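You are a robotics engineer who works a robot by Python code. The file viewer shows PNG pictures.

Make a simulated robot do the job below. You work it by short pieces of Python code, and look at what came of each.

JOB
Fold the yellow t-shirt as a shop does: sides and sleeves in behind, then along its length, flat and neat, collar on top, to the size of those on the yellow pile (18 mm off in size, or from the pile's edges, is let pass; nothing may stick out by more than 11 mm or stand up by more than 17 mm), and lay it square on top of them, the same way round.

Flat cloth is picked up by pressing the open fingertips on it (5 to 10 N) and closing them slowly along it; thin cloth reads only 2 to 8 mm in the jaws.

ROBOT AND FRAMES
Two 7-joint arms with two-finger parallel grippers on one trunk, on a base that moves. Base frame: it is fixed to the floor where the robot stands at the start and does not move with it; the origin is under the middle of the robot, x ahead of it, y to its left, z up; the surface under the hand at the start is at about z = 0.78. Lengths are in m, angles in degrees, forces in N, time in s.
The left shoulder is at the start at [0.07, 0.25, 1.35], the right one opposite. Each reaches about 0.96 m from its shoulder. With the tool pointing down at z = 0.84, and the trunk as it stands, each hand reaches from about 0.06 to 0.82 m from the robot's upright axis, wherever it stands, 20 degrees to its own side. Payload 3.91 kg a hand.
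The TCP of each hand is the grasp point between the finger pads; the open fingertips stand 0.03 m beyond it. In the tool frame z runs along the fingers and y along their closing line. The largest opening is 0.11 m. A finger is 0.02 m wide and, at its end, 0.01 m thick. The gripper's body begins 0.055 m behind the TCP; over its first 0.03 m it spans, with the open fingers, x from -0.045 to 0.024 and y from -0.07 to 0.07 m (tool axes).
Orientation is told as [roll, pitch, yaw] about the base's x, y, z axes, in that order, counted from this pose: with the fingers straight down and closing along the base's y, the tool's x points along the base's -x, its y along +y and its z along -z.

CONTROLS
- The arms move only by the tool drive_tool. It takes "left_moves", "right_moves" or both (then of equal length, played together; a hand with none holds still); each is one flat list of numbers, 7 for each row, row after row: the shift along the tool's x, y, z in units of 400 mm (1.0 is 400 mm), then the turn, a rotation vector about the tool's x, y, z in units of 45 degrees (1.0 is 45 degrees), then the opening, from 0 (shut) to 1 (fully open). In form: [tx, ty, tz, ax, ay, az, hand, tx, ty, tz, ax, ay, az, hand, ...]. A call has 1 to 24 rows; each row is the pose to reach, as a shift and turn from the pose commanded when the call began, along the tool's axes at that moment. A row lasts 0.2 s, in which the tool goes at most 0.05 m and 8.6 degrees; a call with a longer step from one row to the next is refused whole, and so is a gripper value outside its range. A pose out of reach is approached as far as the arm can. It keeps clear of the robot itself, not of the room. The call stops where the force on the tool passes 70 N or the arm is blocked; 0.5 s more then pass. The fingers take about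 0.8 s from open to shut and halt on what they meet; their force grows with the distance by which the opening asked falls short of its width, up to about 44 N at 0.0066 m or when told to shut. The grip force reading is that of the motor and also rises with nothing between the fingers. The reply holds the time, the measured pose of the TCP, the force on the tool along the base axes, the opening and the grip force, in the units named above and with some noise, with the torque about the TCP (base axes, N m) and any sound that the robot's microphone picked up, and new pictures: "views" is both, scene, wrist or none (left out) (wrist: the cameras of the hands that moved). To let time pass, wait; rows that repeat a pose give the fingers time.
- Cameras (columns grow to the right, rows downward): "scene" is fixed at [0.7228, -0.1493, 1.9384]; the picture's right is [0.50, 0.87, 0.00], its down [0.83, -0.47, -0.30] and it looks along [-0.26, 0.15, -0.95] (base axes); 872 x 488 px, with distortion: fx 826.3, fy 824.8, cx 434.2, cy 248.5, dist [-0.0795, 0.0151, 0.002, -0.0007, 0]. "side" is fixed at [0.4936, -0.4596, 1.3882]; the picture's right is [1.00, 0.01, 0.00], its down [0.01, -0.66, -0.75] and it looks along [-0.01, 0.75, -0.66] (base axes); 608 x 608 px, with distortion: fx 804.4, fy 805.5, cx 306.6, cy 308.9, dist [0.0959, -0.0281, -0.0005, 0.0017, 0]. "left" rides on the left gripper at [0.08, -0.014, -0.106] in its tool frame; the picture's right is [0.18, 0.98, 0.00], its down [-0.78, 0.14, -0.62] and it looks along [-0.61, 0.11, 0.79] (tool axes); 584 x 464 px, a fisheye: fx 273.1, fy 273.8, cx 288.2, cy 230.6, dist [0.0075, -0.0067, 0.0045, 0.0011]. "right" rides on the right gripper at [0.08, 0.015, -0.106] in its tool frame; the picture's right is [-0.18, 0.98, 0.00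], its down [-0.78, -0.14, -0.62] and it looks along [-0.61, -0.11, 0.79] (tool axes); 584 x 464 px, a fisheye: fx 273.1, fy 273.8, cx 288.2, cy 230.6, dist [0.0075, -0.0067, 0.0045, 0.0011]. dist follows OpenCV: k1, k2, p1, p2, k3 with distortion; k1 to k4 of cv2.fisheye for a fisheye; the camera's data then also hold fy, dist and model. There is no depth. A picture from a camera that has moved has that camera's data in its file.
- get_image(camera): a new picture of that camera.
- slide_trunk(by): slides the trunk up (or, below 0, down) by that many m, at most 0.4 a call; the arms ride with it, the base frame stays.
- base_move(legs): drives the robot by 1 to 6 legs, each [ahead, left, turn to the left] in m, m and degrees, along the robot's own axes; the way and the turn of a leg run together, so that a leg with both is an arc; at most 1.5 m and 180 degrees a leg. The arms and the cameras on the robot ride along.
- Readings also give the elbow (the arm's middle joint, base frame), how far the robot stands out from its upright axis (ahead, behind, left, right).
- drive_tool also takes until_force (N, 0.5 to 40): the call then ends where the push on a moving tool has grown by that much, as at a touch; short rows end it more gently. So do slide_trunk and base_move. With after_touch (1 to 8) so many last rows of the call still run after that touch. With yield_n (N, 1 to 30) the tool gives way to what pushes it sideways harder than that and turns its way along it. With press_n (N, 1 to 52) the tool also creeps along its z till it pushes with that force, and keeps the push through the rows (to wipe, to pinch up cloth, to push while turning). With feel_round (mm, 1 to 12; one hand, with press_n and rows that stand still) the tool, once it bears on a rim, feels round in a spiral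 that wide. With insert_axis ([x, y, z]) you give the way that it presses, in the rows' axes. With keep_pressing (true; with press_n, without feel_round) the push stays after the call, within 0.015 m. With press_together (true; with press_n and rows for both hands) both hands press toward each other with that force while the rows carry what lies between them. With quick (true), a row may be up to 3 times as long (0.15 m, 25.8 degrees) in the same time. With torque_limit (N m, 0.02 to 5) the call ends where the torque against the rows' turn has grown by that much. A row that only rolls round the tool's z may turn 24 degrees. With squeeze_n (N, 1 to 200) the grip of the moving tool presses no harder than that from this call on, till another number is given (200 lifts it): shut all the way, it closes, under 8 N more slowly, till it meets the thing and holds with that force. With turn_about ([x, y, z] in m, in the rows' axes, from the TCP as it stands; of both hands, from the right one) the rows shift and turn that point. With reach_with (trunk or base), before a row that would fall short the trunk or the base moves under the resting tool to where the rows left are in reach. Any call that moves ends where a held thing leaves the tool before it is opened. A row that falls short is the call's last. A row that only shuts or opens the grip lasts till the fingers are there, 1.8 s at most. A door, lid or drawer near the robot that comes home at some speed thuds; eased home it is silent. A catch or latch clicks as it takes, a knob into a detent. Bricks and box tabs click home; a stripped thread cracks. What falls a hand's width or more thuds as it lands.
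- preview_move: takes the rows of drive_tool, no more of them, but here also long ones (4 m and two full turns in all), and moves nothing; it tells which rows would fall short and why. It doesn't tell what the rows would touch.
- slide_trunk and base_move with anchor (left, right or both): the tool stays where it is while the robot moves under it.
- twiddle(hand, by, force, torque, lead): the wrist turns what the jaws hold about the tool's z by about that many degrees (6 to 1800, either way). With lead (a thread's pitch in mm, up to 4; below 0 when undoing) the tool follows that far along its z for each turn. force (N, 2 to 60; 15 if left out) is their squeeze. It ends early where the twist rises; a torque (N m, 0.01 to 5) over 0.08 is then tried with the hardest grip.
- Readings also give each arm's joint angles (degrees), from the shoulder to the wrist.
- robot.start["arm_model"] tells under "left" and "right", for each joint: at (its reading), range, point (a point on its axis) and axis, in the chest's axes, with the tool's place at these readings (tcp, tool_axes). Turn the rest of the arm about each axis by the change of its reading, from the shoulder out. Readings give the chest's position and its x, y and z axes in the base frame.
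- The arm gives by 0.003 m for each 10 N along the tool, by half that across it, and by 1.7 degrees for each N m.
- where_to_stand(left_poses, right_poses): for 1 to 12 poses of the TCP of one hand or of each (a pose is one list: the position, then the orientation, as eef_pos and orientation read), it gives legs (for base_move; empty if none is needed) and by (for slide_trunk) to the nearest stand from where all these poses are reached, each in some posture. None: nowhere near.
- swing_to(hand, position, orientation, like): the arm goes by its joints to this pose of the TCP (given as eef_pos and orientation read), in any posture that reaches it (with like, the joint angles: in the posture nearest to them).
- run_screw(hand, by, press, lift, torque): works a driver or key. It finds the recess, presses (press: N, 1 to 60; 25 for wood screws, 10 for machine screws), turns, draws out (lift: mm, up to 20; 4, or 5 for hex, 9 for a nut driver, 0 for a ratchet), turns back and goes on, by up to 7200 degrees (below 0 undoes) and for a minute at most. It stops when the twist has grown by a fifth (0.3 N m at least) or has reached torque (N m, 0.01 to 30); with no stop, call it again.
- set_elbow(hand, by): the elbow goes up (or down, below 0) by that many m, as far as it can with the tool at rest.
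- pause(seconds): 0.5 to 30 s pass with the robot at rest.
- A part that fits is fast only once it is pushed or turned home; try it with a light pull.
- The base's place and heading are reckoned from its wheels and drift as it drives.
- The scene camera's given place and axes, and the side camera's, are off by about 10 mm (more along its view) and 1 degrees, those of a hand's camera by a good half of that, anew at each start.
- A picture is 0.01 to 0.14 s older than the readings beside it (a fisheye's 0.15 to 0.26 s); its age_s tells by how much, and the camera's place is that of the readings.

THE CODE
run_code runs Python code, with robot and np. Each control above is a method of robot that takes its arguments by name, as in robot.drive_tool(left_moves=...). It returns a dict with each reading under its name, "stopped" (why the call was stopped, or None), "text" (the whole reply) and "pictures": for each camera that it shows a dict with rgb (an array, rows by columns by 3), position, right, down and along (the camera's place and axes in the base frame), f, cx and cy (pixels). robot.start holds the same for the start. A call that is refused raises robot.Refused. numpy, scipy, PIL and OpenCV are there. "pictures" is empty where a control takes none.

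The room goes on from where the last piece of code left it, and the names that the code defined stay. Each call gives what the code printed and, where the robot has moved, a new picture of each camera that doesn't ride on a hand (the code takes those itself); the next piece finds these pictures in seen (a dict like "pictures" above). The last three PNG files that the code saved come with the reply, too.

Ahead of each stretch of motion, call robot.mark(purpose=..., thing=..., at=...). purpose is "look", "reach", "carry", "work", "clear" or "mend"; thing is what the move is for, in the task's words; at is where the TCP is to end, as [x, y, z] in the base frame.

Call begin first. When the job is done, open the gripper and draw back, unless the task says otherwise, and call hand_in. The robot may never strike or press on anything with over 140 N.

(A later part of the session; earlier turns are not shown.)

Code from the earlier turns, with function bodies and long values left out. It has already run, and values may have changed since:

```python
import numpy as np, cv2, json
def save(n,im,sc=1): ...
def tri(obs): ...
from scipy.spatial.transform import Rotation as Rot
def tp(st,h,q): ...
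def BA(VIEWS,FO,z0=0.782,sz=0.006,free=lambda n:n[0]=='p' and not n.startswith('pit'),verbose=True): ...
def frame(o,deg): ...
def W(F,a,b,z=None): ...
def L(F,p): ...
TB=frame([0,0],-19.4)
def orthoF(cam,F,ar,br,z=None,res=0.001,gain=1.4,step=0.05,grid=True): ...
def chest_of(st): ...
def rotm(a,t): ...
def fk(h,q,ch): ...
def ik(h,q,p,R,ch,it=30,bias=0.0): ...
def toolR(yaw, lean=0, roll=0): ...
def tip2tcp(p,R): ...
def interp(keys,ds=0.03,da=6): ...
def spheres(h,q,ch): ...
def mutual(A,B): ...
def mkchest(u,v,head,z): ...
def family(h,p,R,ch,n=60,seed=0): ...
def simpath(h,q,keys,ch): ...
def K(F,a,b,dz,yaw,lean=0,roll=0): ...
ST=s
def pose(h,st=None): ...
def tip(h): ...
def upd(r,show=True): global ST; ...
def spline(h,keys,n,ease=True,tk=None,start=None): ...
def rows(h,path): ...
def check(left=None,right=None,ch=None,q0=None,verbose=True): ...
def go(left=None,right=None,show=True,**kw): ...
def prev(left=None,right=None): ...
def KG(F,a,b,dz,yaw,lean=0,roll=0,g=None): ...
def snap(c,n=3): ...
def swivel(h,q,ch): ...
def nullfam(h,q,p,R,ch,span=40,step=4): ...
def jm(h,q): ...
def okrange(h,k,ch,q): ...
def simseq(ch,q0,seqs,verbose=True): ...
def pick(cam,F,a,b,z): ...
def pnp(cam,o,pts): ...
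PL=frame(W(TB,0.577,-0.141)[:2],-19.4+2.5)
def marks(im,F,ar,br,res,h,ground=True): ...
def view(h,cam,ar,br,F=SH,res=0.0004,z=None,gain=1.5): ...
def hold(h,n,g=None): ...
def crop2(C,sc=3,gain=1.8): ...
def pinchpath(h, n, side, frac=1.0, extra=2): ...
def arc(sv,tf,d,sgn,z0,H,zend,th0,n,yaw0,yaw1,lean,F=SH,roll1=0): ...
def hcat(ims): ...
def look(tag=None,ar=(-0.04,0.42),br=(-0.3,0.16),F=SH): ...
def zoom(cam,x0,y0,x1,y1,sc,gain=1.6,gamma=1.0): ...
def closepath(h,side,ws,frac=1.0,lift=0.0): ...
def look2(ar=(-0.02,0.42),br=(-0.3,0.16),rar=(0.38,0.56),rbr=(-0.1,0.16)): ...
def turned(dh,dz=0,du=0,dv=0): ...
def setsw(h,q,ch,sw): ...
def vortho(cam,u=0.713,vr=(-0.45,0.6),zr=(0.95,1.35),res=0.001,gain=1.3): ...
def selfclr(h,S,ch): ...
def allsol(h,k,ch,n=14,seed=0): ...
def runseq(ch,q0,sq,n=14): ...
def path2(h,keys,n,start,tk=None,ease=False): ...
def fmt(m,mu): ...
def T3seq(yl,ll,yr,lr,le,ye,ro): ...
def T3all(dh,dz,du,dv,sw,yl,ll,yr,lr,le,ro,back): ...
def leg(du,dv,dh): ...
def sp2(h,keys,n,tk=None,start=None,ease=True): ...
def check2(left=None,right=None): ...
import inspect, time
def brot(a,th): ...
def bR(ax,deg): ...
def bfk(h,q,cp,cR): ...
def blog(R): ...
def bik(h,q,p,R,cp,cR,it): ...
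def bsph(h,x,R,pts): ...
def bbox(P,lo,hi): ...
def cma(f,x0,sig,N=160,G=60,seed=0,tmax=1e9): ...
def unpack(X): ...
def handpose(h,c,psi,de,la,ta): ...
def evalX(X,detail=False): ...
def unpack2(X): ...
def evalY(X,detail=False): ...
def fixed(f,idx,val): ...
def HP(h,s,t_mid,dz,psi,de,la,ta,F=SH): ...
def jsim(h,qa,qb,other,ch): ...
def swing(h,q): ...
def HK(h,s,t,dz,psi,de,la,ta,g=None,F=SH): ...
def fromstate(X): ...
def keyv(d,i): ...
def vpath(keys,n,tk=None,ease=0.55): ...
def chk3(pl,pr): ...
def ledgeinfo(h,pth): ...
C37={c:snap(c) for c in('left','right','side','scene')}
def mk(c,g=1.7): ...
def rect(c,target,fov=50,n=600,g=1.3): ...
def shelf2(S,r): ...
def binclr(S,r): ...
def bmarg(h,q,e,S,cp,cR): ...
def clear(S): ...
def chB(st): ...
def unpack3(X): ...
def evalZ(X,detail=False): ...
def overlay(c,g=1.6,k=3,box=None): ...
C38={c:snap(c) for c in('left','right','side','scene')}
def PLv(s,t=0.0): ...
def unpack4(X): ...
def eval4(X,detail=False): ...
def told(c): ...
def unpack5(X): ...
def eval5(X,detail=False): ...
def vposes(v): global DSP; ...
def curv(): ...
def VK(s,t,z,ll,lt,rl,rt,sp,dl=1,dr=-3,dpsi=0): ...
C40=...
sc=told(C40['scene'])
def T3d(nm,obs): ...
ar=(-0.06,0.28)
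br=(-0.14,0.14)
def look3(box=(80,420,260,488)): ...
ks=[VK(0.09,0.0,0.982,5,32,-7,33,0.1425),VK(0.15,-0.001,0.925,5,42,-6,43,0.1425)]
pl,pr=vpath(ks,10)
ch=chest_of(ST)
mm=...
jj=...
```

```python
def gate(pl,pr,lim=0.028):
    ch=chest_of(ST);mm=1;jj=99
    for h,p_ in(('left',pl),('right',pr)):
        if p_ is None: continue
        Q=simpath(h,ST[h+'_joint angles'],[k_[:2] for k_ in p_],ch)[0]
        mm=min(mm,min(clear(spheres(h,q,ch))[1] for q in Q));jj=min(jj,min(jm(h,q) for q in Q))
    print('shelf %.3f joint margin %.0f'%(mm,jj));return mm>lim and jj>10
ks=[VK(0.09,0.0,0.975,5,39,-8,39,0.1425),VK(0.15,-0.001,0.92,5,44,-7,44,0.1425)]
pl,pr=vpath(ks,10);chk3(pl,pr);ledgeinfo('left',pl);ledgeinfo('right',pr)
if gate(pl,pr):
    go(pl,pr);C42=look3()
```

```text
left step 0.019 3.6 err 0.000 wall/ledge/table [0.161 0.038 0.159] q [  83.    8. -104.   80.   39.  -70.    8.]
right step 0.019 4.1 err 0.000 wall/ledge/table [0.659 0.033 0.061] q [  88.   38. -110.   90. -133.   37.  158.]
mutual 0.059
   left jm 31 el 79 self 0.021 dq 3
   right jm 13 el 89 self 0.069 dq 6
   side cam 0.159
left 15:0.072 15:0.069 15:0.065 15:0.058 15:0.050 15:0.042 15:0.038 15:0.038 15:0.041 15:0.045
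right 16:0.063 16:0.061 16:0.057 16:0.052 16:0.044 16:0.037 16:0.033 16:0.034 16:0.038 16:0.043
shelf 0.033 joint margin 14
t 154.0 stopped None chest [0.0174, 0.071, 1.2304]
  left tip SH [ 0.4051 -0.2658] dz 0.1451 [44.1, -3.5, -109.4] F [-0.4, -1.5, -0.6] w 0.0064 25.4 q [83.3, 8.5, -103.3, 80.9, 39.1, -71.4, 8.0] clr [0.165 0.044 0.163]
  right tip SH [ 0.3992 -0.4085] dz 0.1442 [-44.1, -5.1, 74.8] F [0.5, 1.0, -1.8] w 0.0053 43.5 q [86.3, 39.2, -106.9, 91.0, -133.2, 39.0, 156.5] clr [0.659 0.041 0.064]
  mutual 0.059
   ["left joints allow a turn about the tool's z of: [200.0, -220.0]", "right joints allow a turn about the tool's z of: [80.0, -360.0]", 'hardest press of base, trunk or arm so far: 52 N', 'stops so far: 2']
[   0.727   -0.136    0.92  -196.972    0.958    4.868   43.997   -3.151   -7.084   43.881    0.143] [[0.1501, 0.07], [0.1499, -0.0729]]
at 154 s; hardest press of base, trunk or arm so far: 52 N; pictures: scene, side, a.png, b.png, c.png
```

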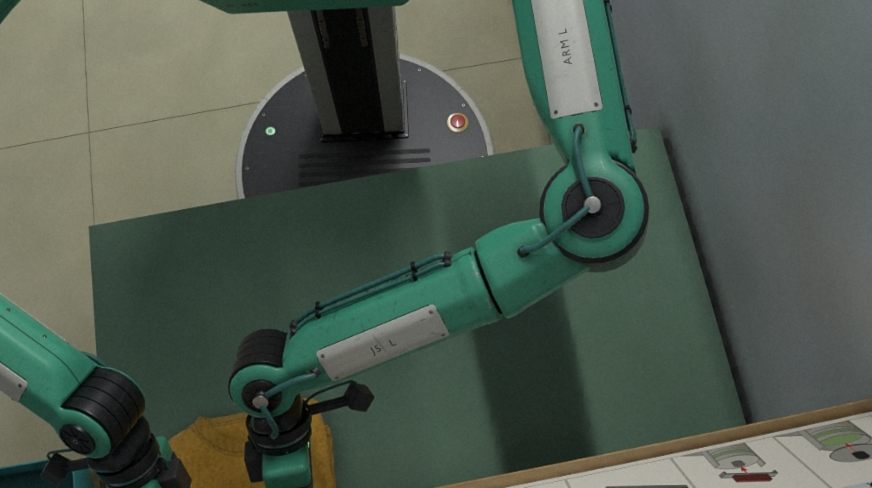

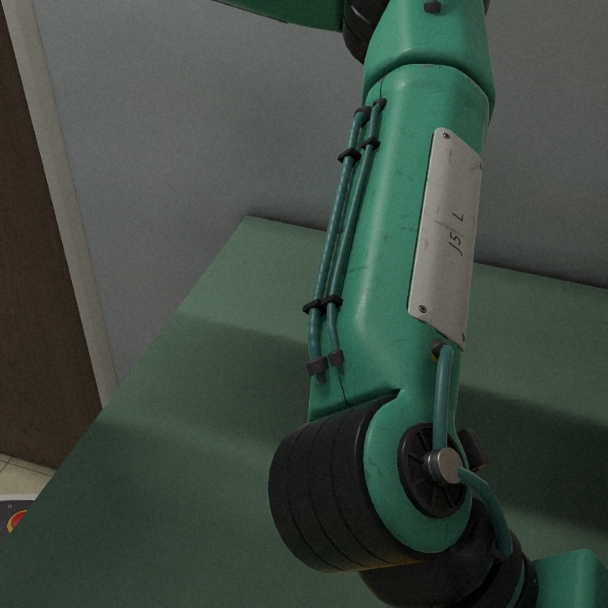

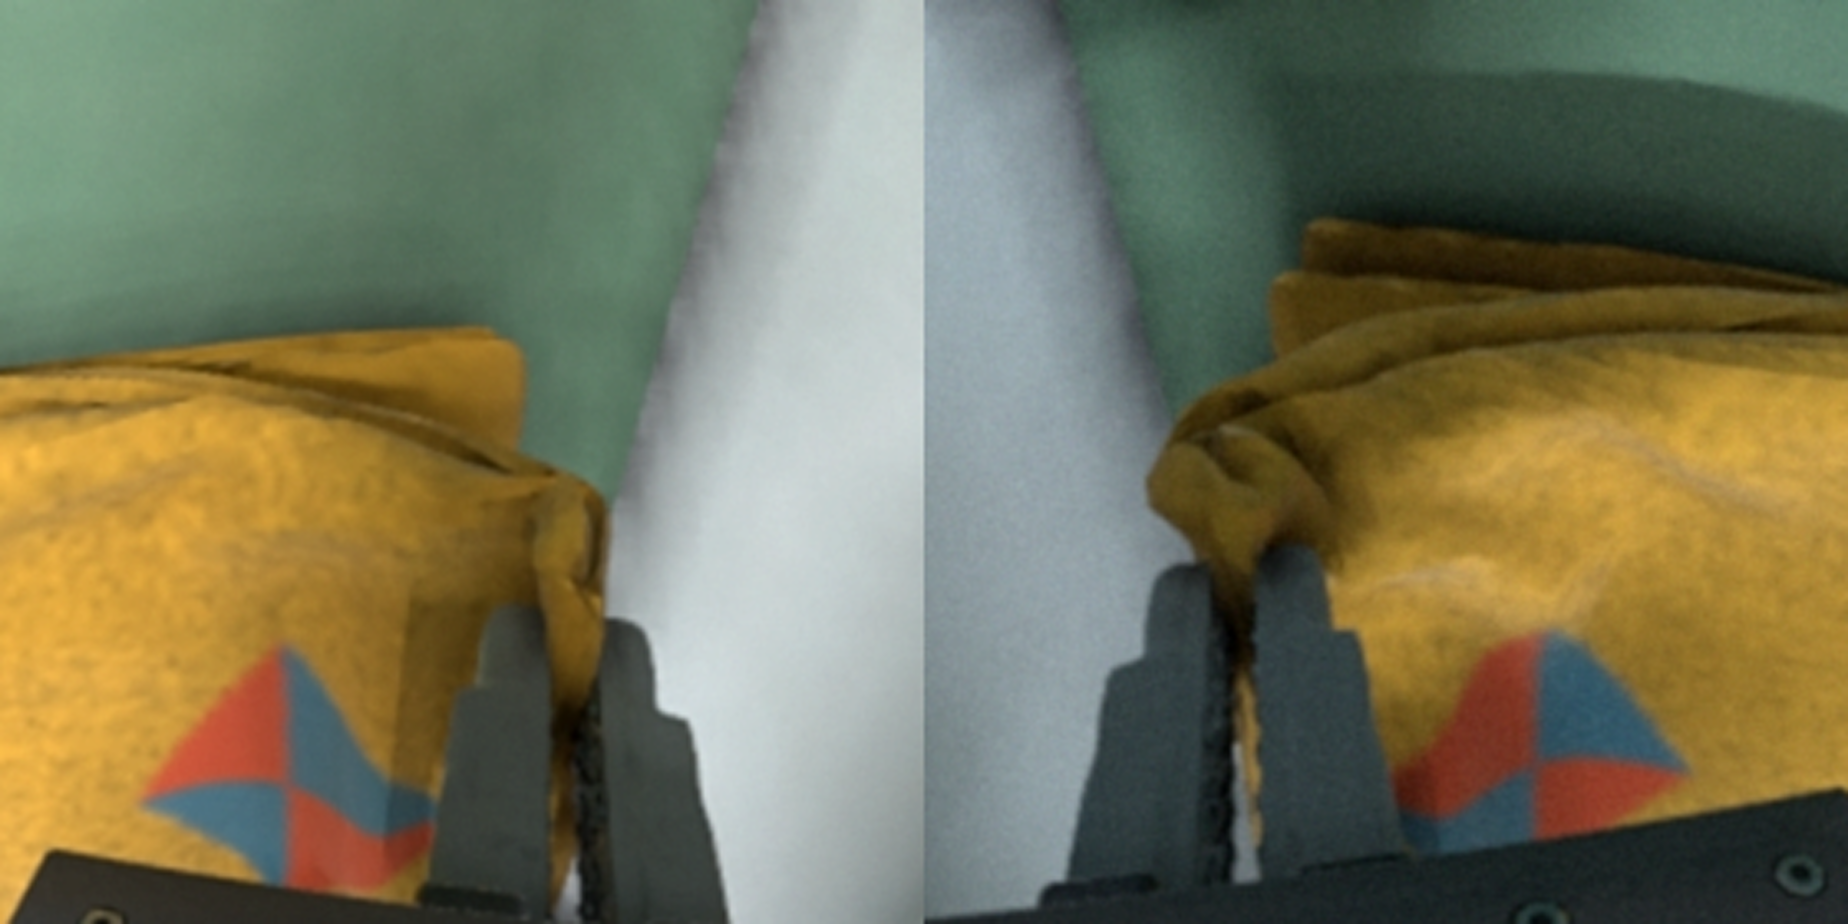

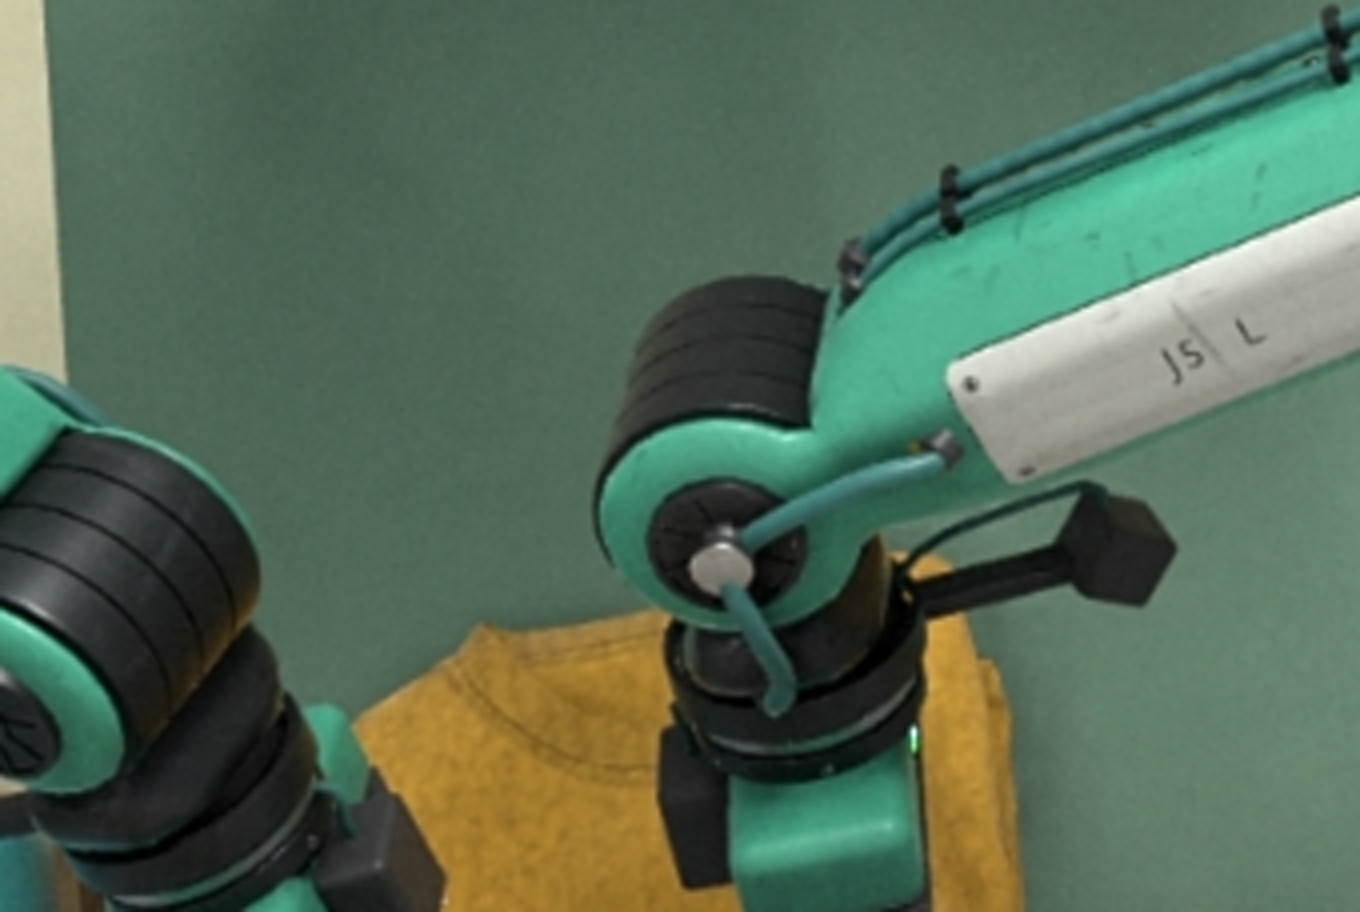

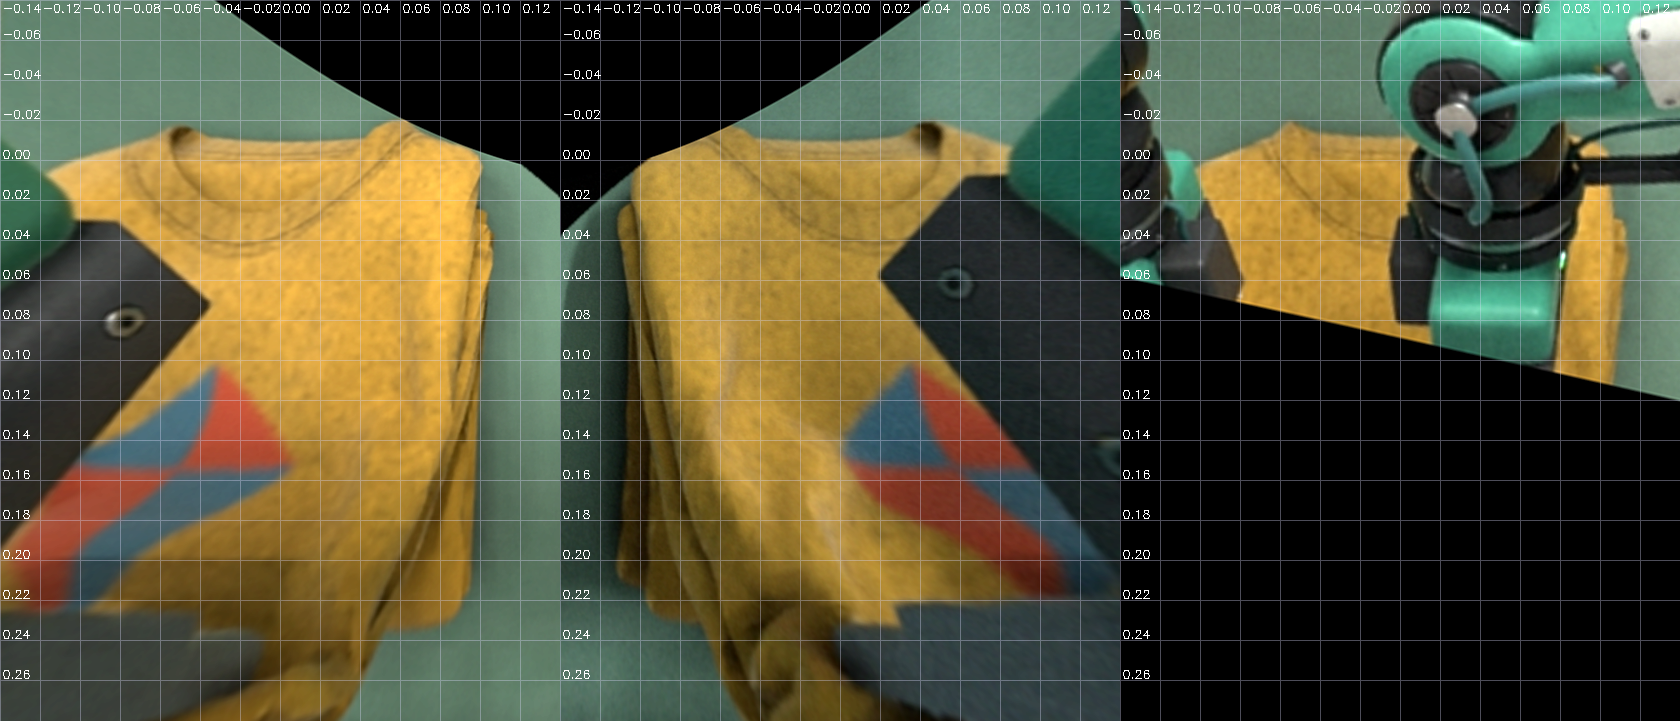

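```python
ks=[VK(0.192,-0.002,0.882,5,42,-6,42,0.1425),VK(0.222,-0.003,0.838,6,31,-5,32,0.1425)]
pl,pr=vpath(ks,9);chk3(pl,pr);ledgeinfo('left',pl);ledgeinfo('right',pr);prev(pl,pr)
if gate(pl,pr,0.02):
    go(pl,pr);C43=look3()
```

```text
left step 0.015 3.0 err 0.000 wall/ledge/table [0.165 0.025 0.099] q [  76.    1. -100.   50.   56.  -56.  -16.]
right step 0.015 2.7 err 0.000 wall/ledge/table [0.659 0.025 0.023] q [  82.   22. -110.   59. -102.   37.  128.]
mutual 0.057
   left jm 24 el 50 self 0.044 dq 4
   right jm 16 el 58 self 0.090 dq 6
   side cam 0.246
left 15:0.046 15:0.051 15:0.057 13:0.055 13:0.049 13:0.040 13:0.032 13:0.027 13:0.025
right 16:0.044 16:0.049 13:0.057 13:0.049 13:0.043 13:0.036 13:0.030 13:0.026 13:0.025
every row is in reach
shelf 0.025 joint margin 16
t 156.5 stopped None chest [0.0174, 0.0717, 1.2315]
  left tip SH [ 0.477  -0.2696] dz 0.0636 [31.7, -5.5, -108.9] F [-0.2, -1.4, 1.2] w 0.0064 26.2 q [76.0, 2.4, -98.8, 52.8, 53.7, -57.0, -14.2] clr [0.164 0.024 0.102]
  right tip SH [ 0.4722 -0.4125] dz 0.0645 [-32.7, -4.1, 72.8] F [-0.4, 0.6, 1.7] w 0.0053 44.0 q [81.6, 23.3, -108.5, 60.7, -104.9, 37.3, 130.3] clr [0.658 0.023 0.027]
  mutual 0.058
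   ["left joints allow a turn about the tool's z of: [160.0, -220.0]", "right joints allow a turn about the tool's z of: [50.0, -300.0]", 'hardest press of base, trunk or arm so far: 52 N', 'stops so far: 2']
[   0.799   -0.134    0.84  -196.504    0.992    6.457   31.537   -3.324   -4.869   32.606    0.143] [[0.222, 0.069], [0.223, -0.0739]]
at 157 s; hardest press of base, trunk or arm so far: 52 N; pictures: scene, side, a.png, b.png, c.png
```

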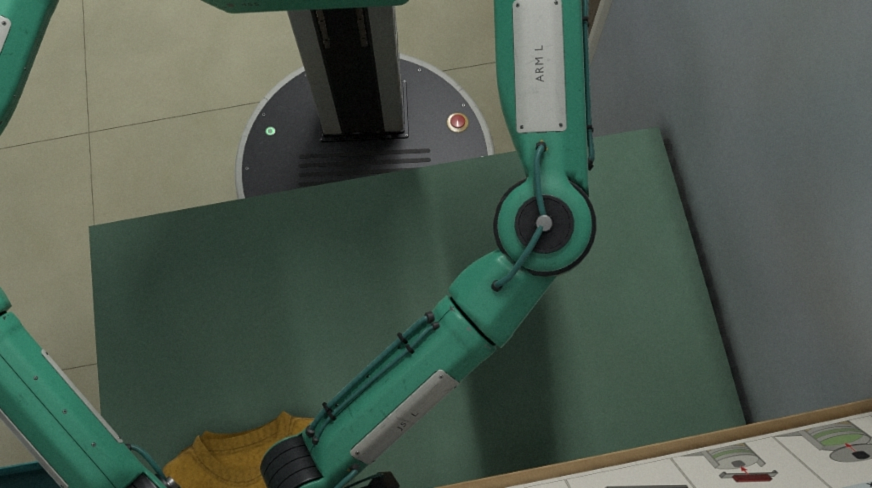

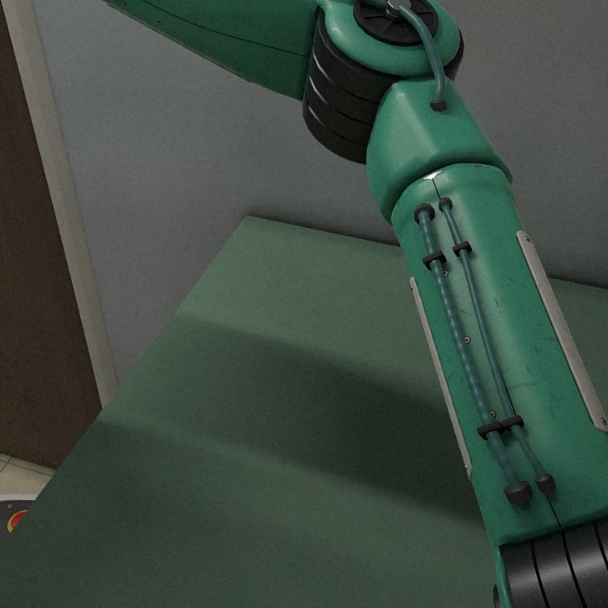

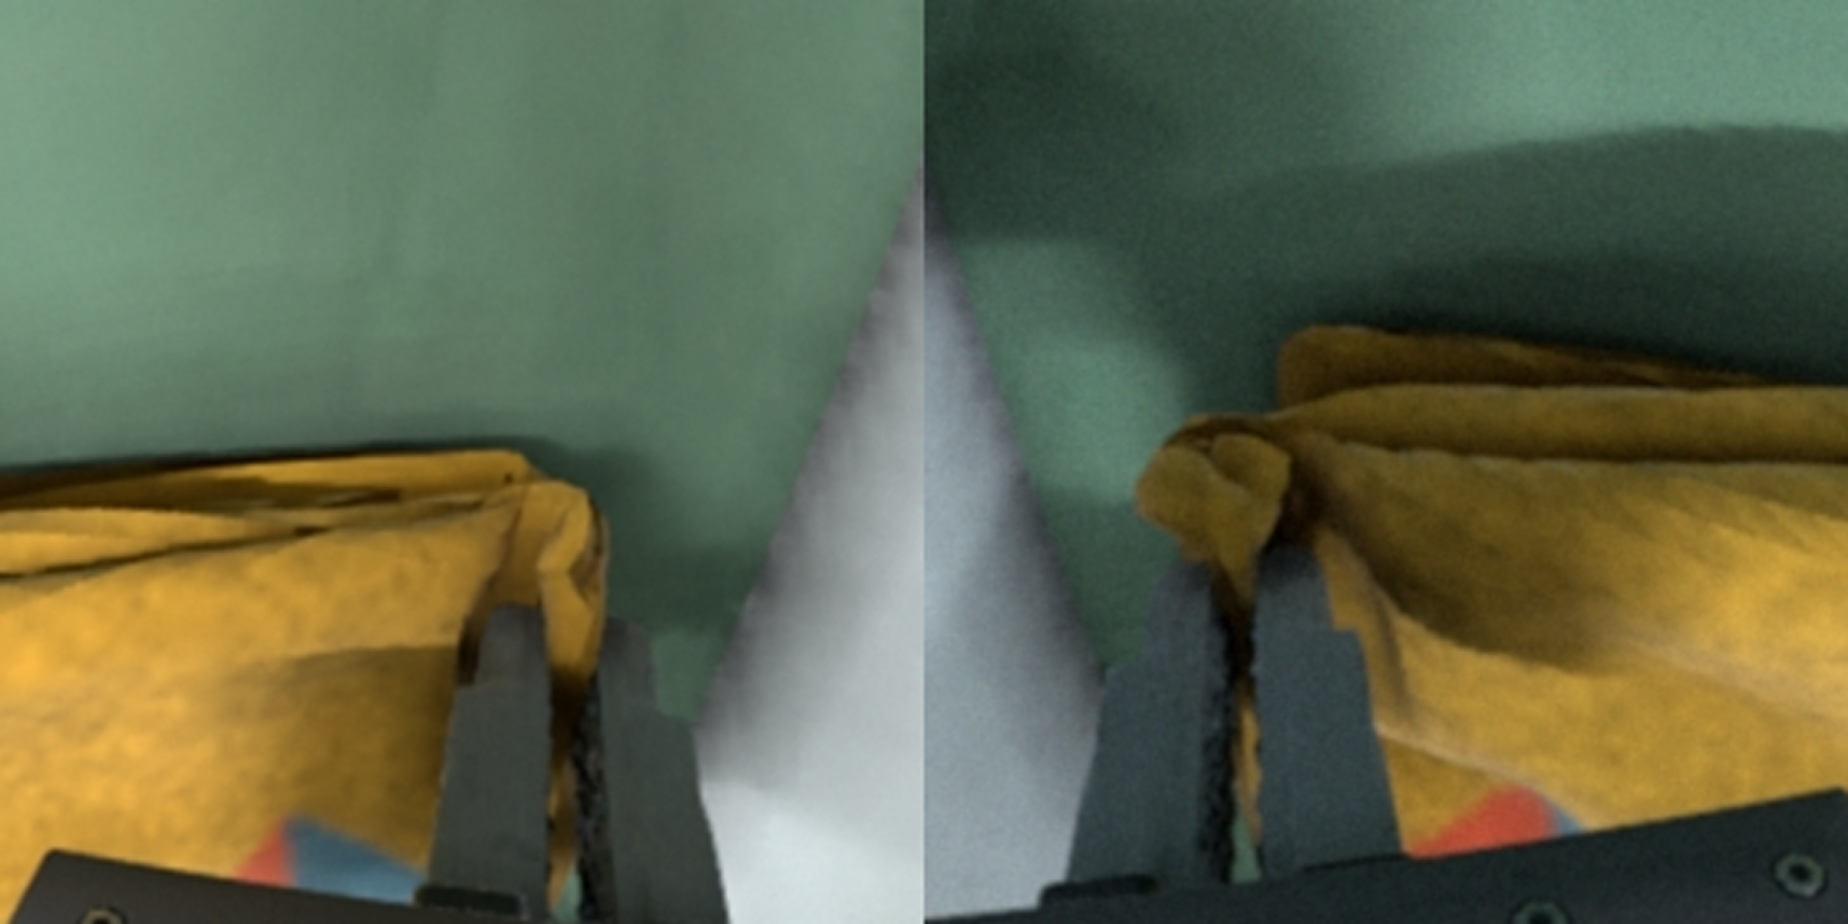

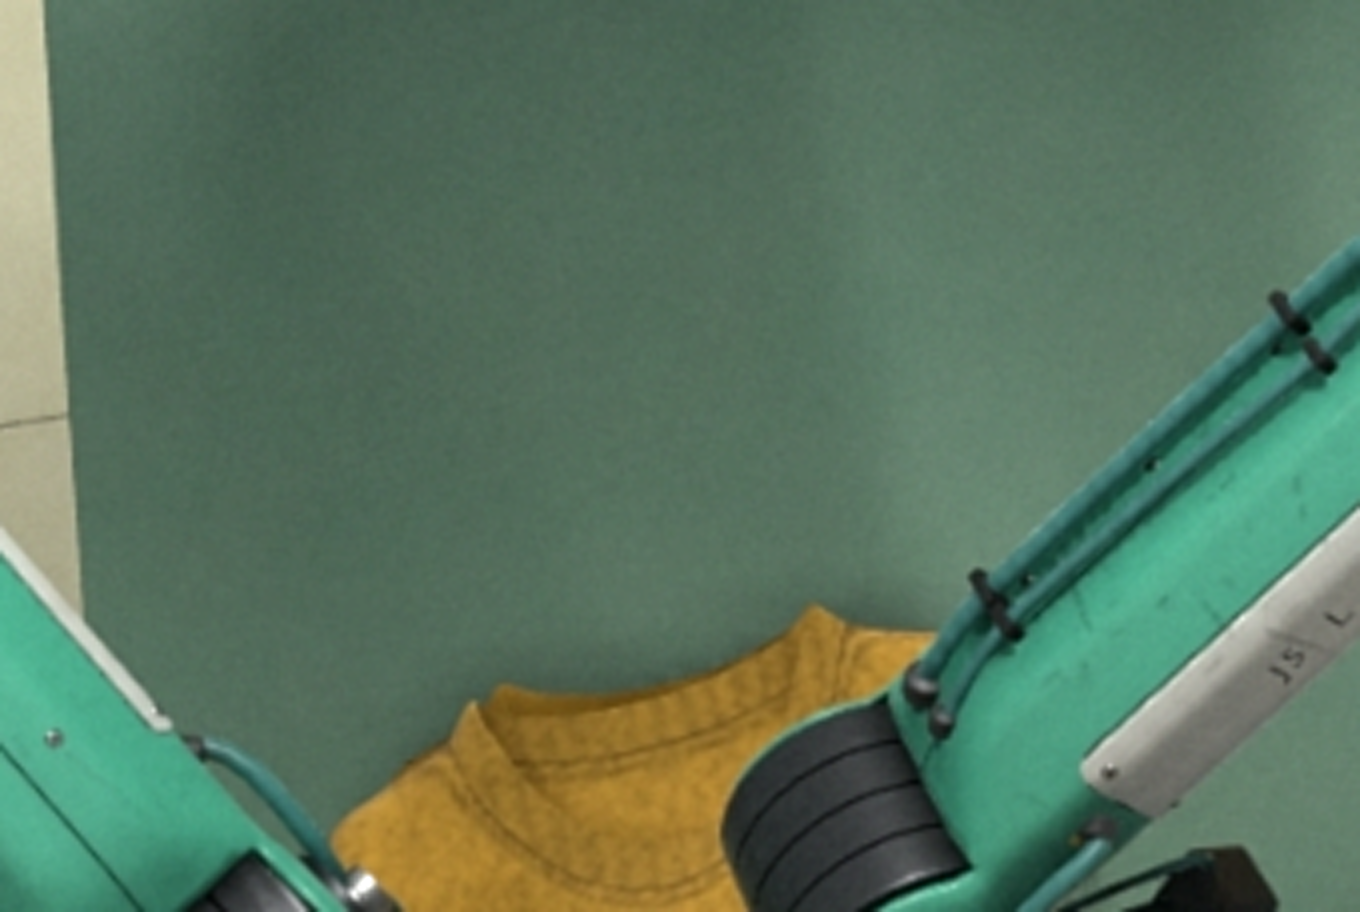

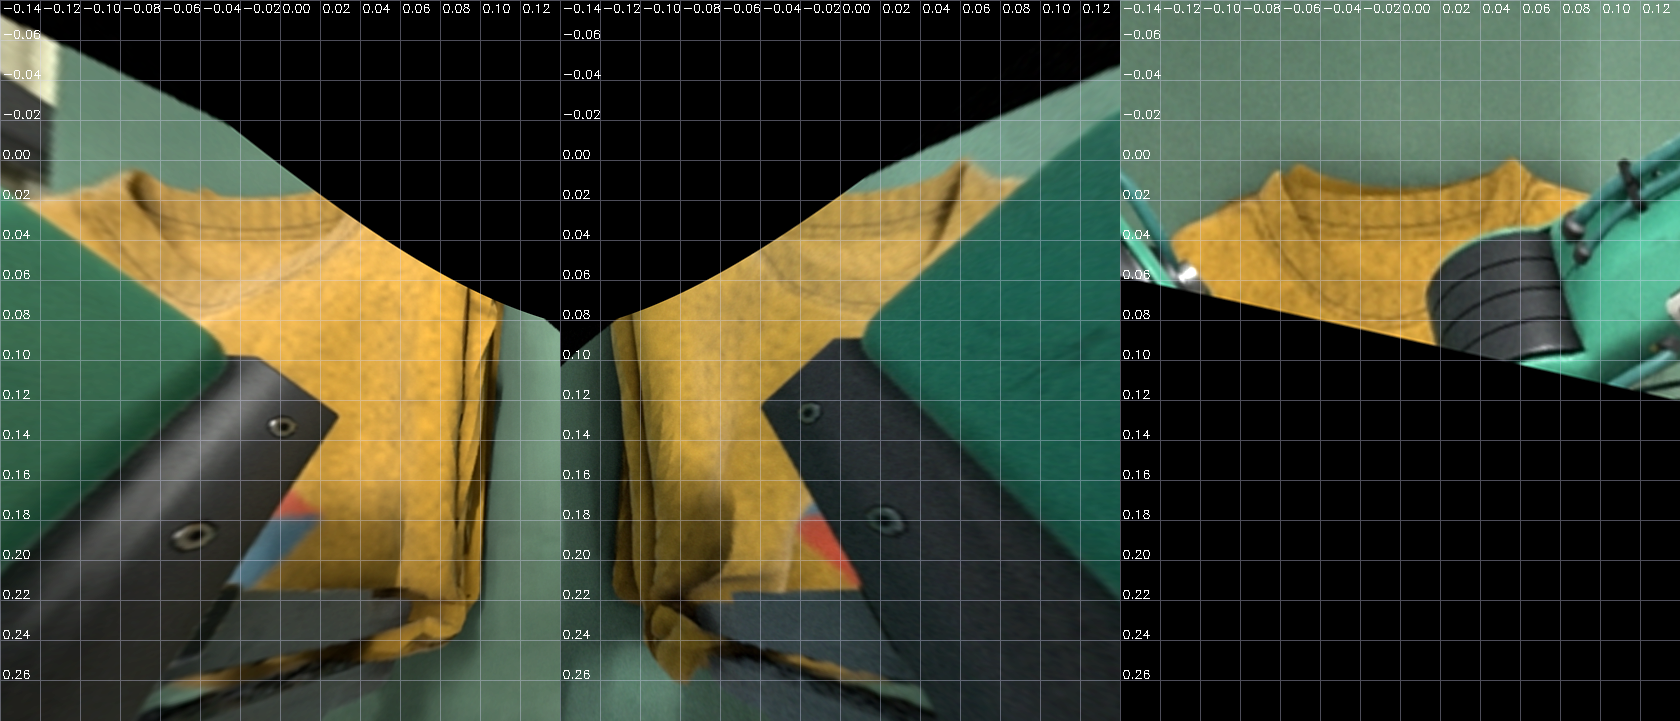

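```python
def openpath(h,ws,lift,dt):
    p,R=pose(h);w=ST[h+'_grip_width'];far=R[:,1]*np.sign(R[:2,1]@PL['e1']);piv=p+0.03*R[:,2]-far*w/2;out=[]
    for i,g in enumerate(ws):
        f=min(1,(i+1)/(len(ws)-1));Rr=Rot.from_rotvec(-np.radians(dt*f)*np.append(PL['e2'],0)).as_matrix()
        out.append((piv+Rr@(far*g/2-0.03*R[:,2])+np.array([0,0,lift*min(1,(i+1)/2)]),Rr@R,g))
    return out
ws=[0.012,0.018,0.024,0.030,0.034,0.034]
pl,pr=openpath('left',ws,0.003,3),openpath('right',ws,0.003,3);chk3(pl,pr)
print([np.degrees(np.arccos(-p_[-1][1][2,2])).round(1) for p_ in(pl,pr)])
if gate(pl,pr,0.012):
    robot.mark(purpose='clear',thing='let go of the yellow t-shirt on the pile',at=[float(v) for v in pl[-1][0]])
    go(pl,pr);C44=look3()
```

```text
left step 0.004 0.6 err 0.000 wall/ledge/table [0.164 0.02  0.102] q [ 76.   2. -99.  51.  52. -56. -14.]
right step 0.004 0.6 err 0.000 wall/ledge/table [0.658 0.019 0.025] q [  82.   23. -108.   59. -106.   35.  130.]
mutual 0.058
   left jm 24 el 50 self 0.058 dq 0
   right jm 38 el 58 self 0.096 dq 0
   side cam 0.246
[np.float64(35.1), np.float64(35.9)]
shelf 0.019 joint margin 25
t 159.0 stopped None chest [0.0178, 0.0711, 1.2311]
  left tip SH [ 0.4892 -0.2695] dz 0.0739 [34.5, -4.9, -109.1] F [0.3, 0.0, -0.2] w 0.0343 0.1 q [77.4, 2.0, -100.7, 52.4, 52.7, -56.0, -12.7] clr [0.164 0.018 0.109]
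  right tip SH [ 0.4842 -0.4139] dz 0.0745 [-35.3, -4.1, 73.1] F [-0.4, -0.5, -1.1] w 0.0341 0.0 q [81.9, 23.2, -108.1, 60.2, -106.7, 35.7, 131.2] clr [0.659 0.017 0.028]
  mutual 0.058
   ["left joints allow a turn about the tool's z of: [160.0, -220.0]", "right joints allow a turn about the tool's z of: [40.0, -300.0]", 'hardest press of base, trunk or arm so far: 52 N', 'stops so far: 2']
[   0.812   -0.133    0.85  -196.592    0.852    5.939   34.356   -3.206   -5.019   35.196    0.145] [[0.2342, 0.0697], [0.235, -0.0749]]
at 159 s; hardest press of base, trunk or arm so far: 52 N; pictures: scene, side, a.png, b.png, c.png
```

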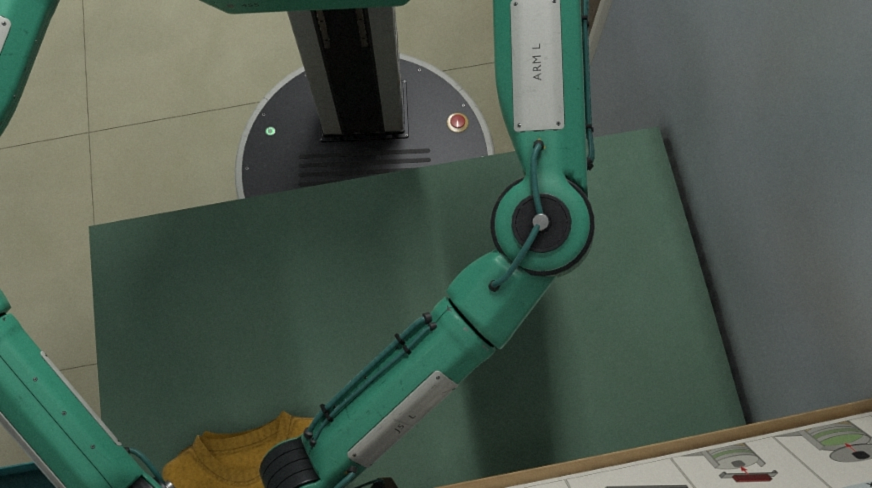

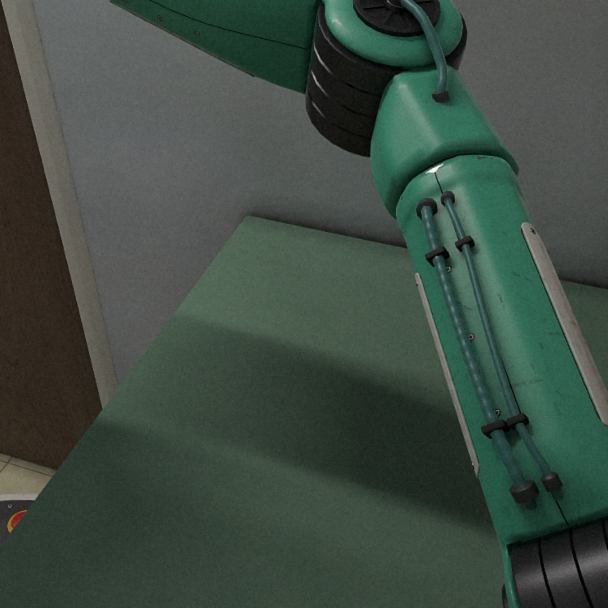

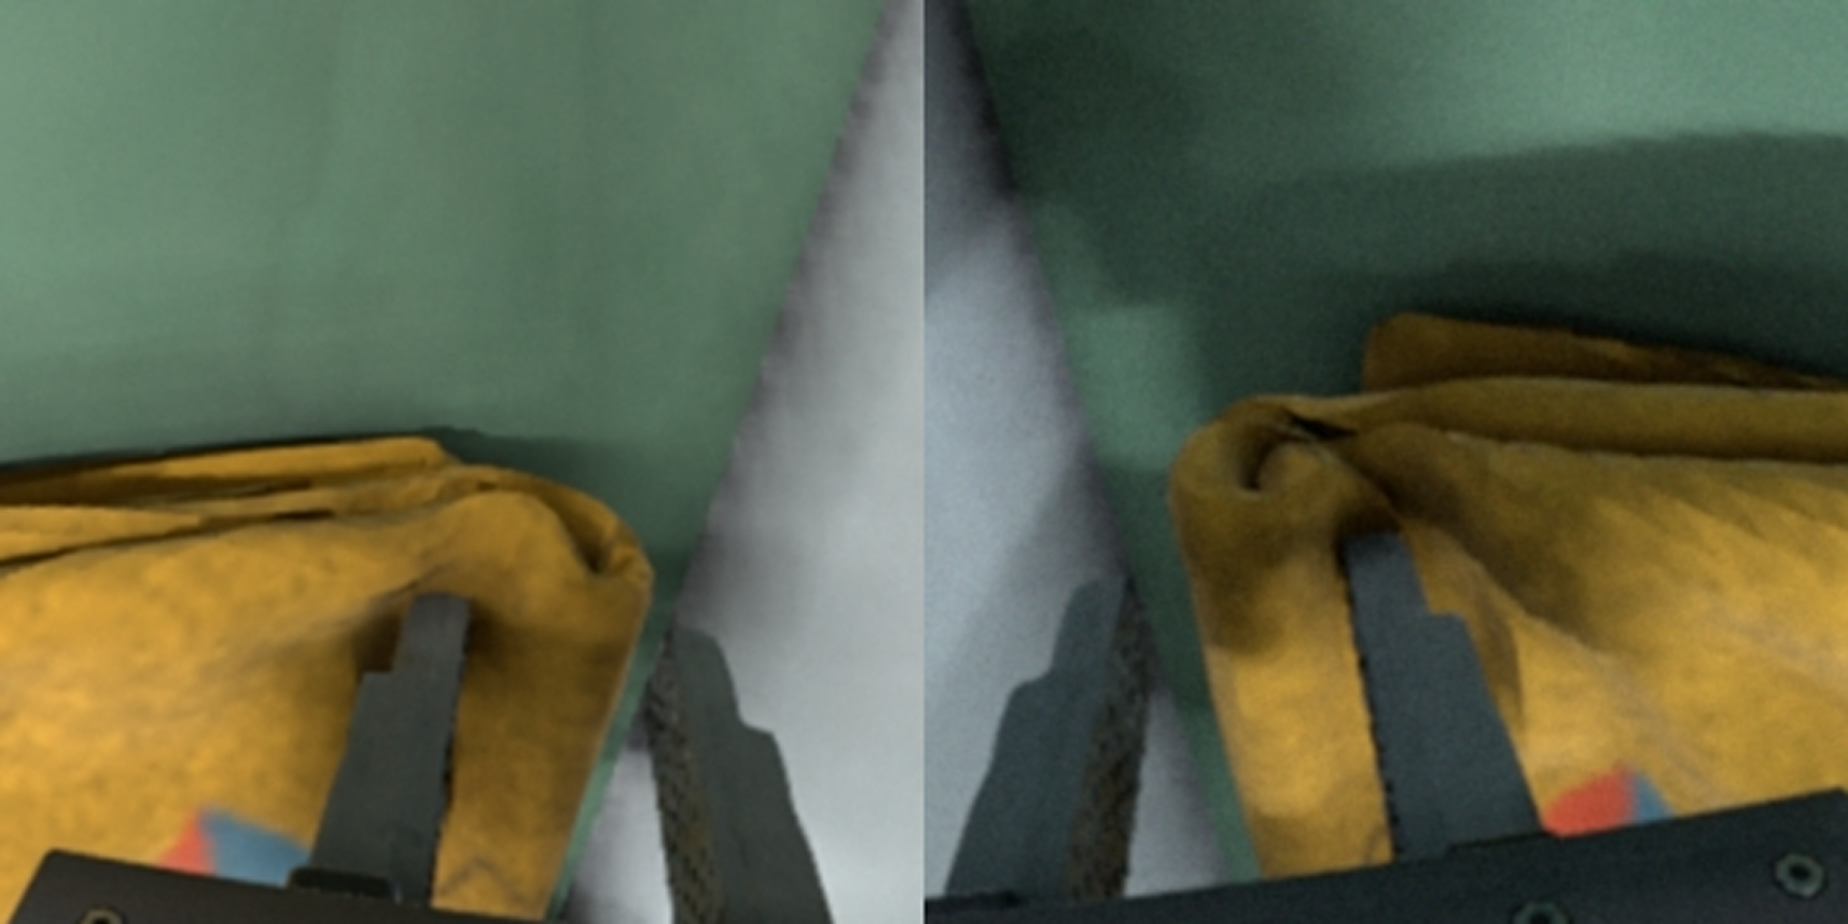

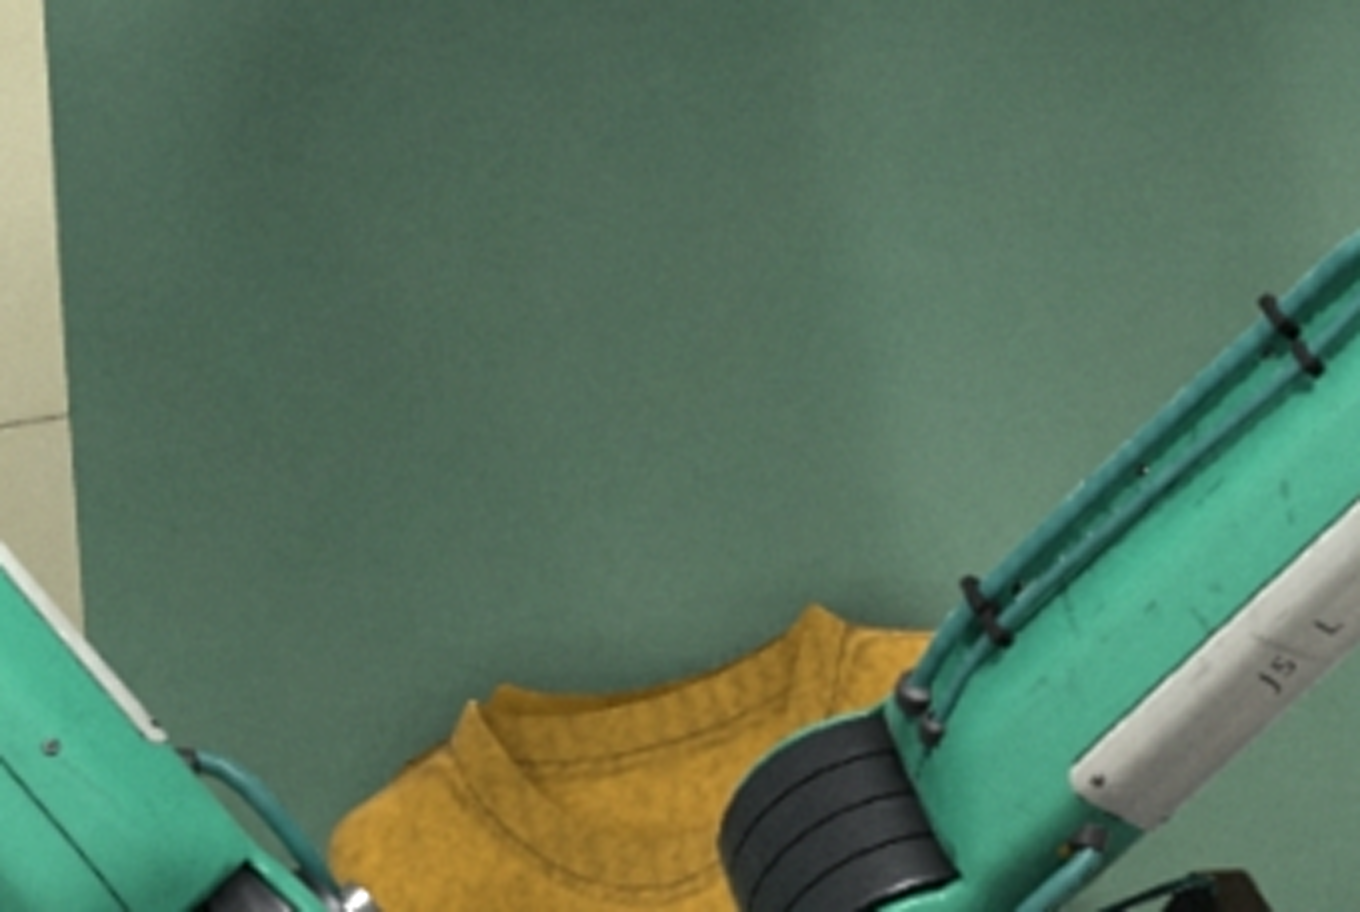

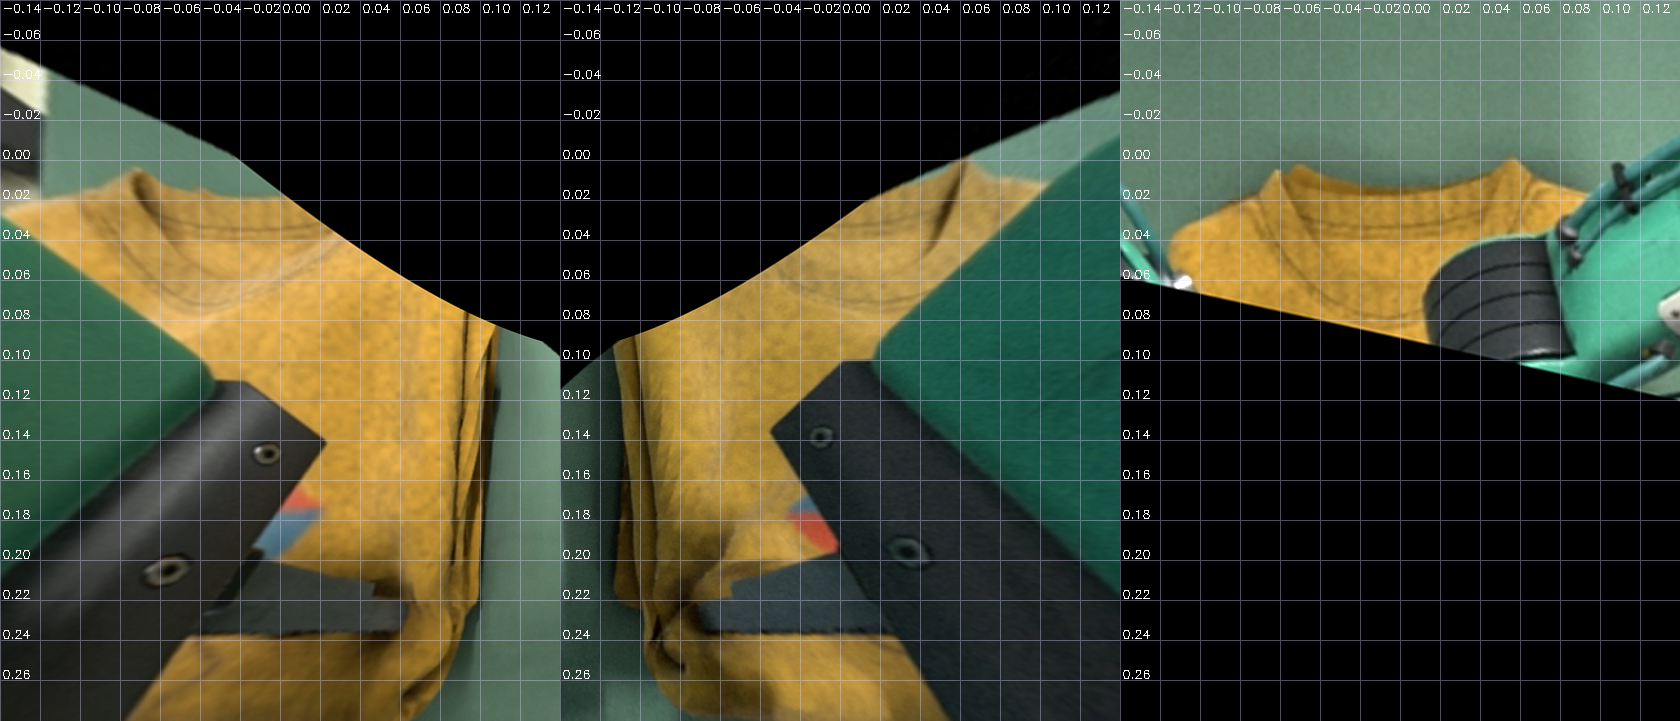

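```python
ks=[VK(0.228,-0.003,0.876,6,44,-6,45,0.146),VK(0.165,0.0,0.905,8,42,-7,43,0.19),VK(0.075,0.01,0.935,10,24,-7,25,0.25)]
pl,pr=vpath(ks,12,tk=[0,0.3,0.6,1]);pl=[(p,R,0.034) for p,R,g in pl];pr=[(p,R,0.034) for p,R,g in pr]
chk3(pl,pr);ledgeinfo('left',pl);ledgeinfo('right',pr)
ch=chest_of(ST);Q=simpath('right',ST['right_joint angles'],[k_[:2] for k_ in pr],ch)[0]
print('right cam',np.round([[*L(TB,spheres('right',q,ch)[17,:3]),spheres('right',q,ch)[17,2]] for q in Q[::2]],3).tolist())
# the teal lid: height and nearest edge
T3d('lid corner',[(C37['left'],(62,83)),(C38['left'],(175,262))])
print(np.round(L(TB,tri([(C37['left'],np.array([62.,83])),(C38['left'],np.array([175.,262]))])[0]),3))
```

```text
left step 0.030 4.4 err 0.000 wall/ledge/table [0.09  0.024 0.106] q [ 85.  22. -98.  96.  60. -70.   1.]
right step 0.029 4.4 err 0.000 wall/ledge/table [0.659 0.023 0.025] q [  95.   45. -112.   94. -102.   49.  136.]
mutual 0.059
   left jm 24 el 52 self 0.041 dq 8
   right jm 21 el 60 self 0.081 dq 6
   side cam 0.204
left 13:0.024 13:0.030 13:0.035 13:0.036 13:0.038 13:0.052 15:0.052 15:0.048 15:0.047 15:0.048 15:0.050 15:0.052
right 13:0.023 13:0.029 13:0.034 13:0.035 13:0.035 13:0.048 16:0.051 16:0.046 16:0.043 16:0.043 16:0.043 16:0.045
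right cam [[0.72, -0.303, 0.951], [0.708, -0.304, 0.953], [0.692, -0.31, 0.968], [0.644, -0.33, 0.991], [0.611, -0.343, 1.017], [0.592, -0.351, 1.04]]
lid corner [ 0.555 -0.347] 0.709 [[3.7, -1.3], [-2.4, 2.3]]
[ 1.146 -0.464]
at 159 s; hardest press of base, trunk or arm so far: 52 N; pictures: none, as the robot has not moved
```

```python
robot.mark(purpose='clear',thing='yellow t-shirt on the pile',at=[float(v) for v in pl[-1][0]])
go(pl,pr)
time.sleep(0.8)
C45={c:snap(c,6) for c in('left','right','scene')}
save('a.png',np.clip(np.hstack([C45['left']['rgb'][60:340,90:450],C45['right']['rgb'][60:340,140:500]])*1.9,0,255).astype(np.uint8),2.6)
save('b.png',overlay(told(C45['scene']),box=(120,380,360,488),k=5))
ar=(-0.04,0.3);br=(-0.14,0.14)
save('c.png',np.hstack([orthoF(c,PL,ar,br,z=0.835,res=0.0005,step=0.02,gain=1.9) for c in(C45['left'],C45['right'],told(C45['scene']))]))
print([(np.round(L(PL,C45[c]['position']),3).tolist(),round(float(C45[c]['position'][2]),3)) for c in('left','right')])
```

```text
t 162.3 stopped None chest [0.0173, 0.0713, 1.2304]
  left tip SH [ 0.3318 -0.1975] dz 0.1590 [24.5, -9.2, -110.2] F [0.2, -0.2, 0.0] w 0.0343 0.0 q [85.3, 22.3, -98.2, 97.3, 59.4, -70.4, 1.8] clr [0.088 0.056 0.207]
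  right tip SH [ 0.3214 -0.4468] dz 0.1585 [-25.3, -6.5, 73.0] F [0.1, -0.4, -0.5] w 0.0341 0.0 q [95.8, 45.3, -112.5, 95.5, -102.1, 48.2, 137.0] clr [0.659 0.048 0.079]
  mutual 0.178
   ["left joints allow a turn about the tool's z of: [190.0, -230.0]", "right joints allow a turn about the tool's z of: [40.0, -310.0]", 'hardest press of base, trunk or arm so far: 52 N', 'stops so far: 2']
[([0.006, 0.239], 1.041), ([0.005, -0.197], 1.039)]
at 162 s; hardest press of base, trunk or arm so far: 52 N; pictures: scene, side, a.png, b.png, c.png
```

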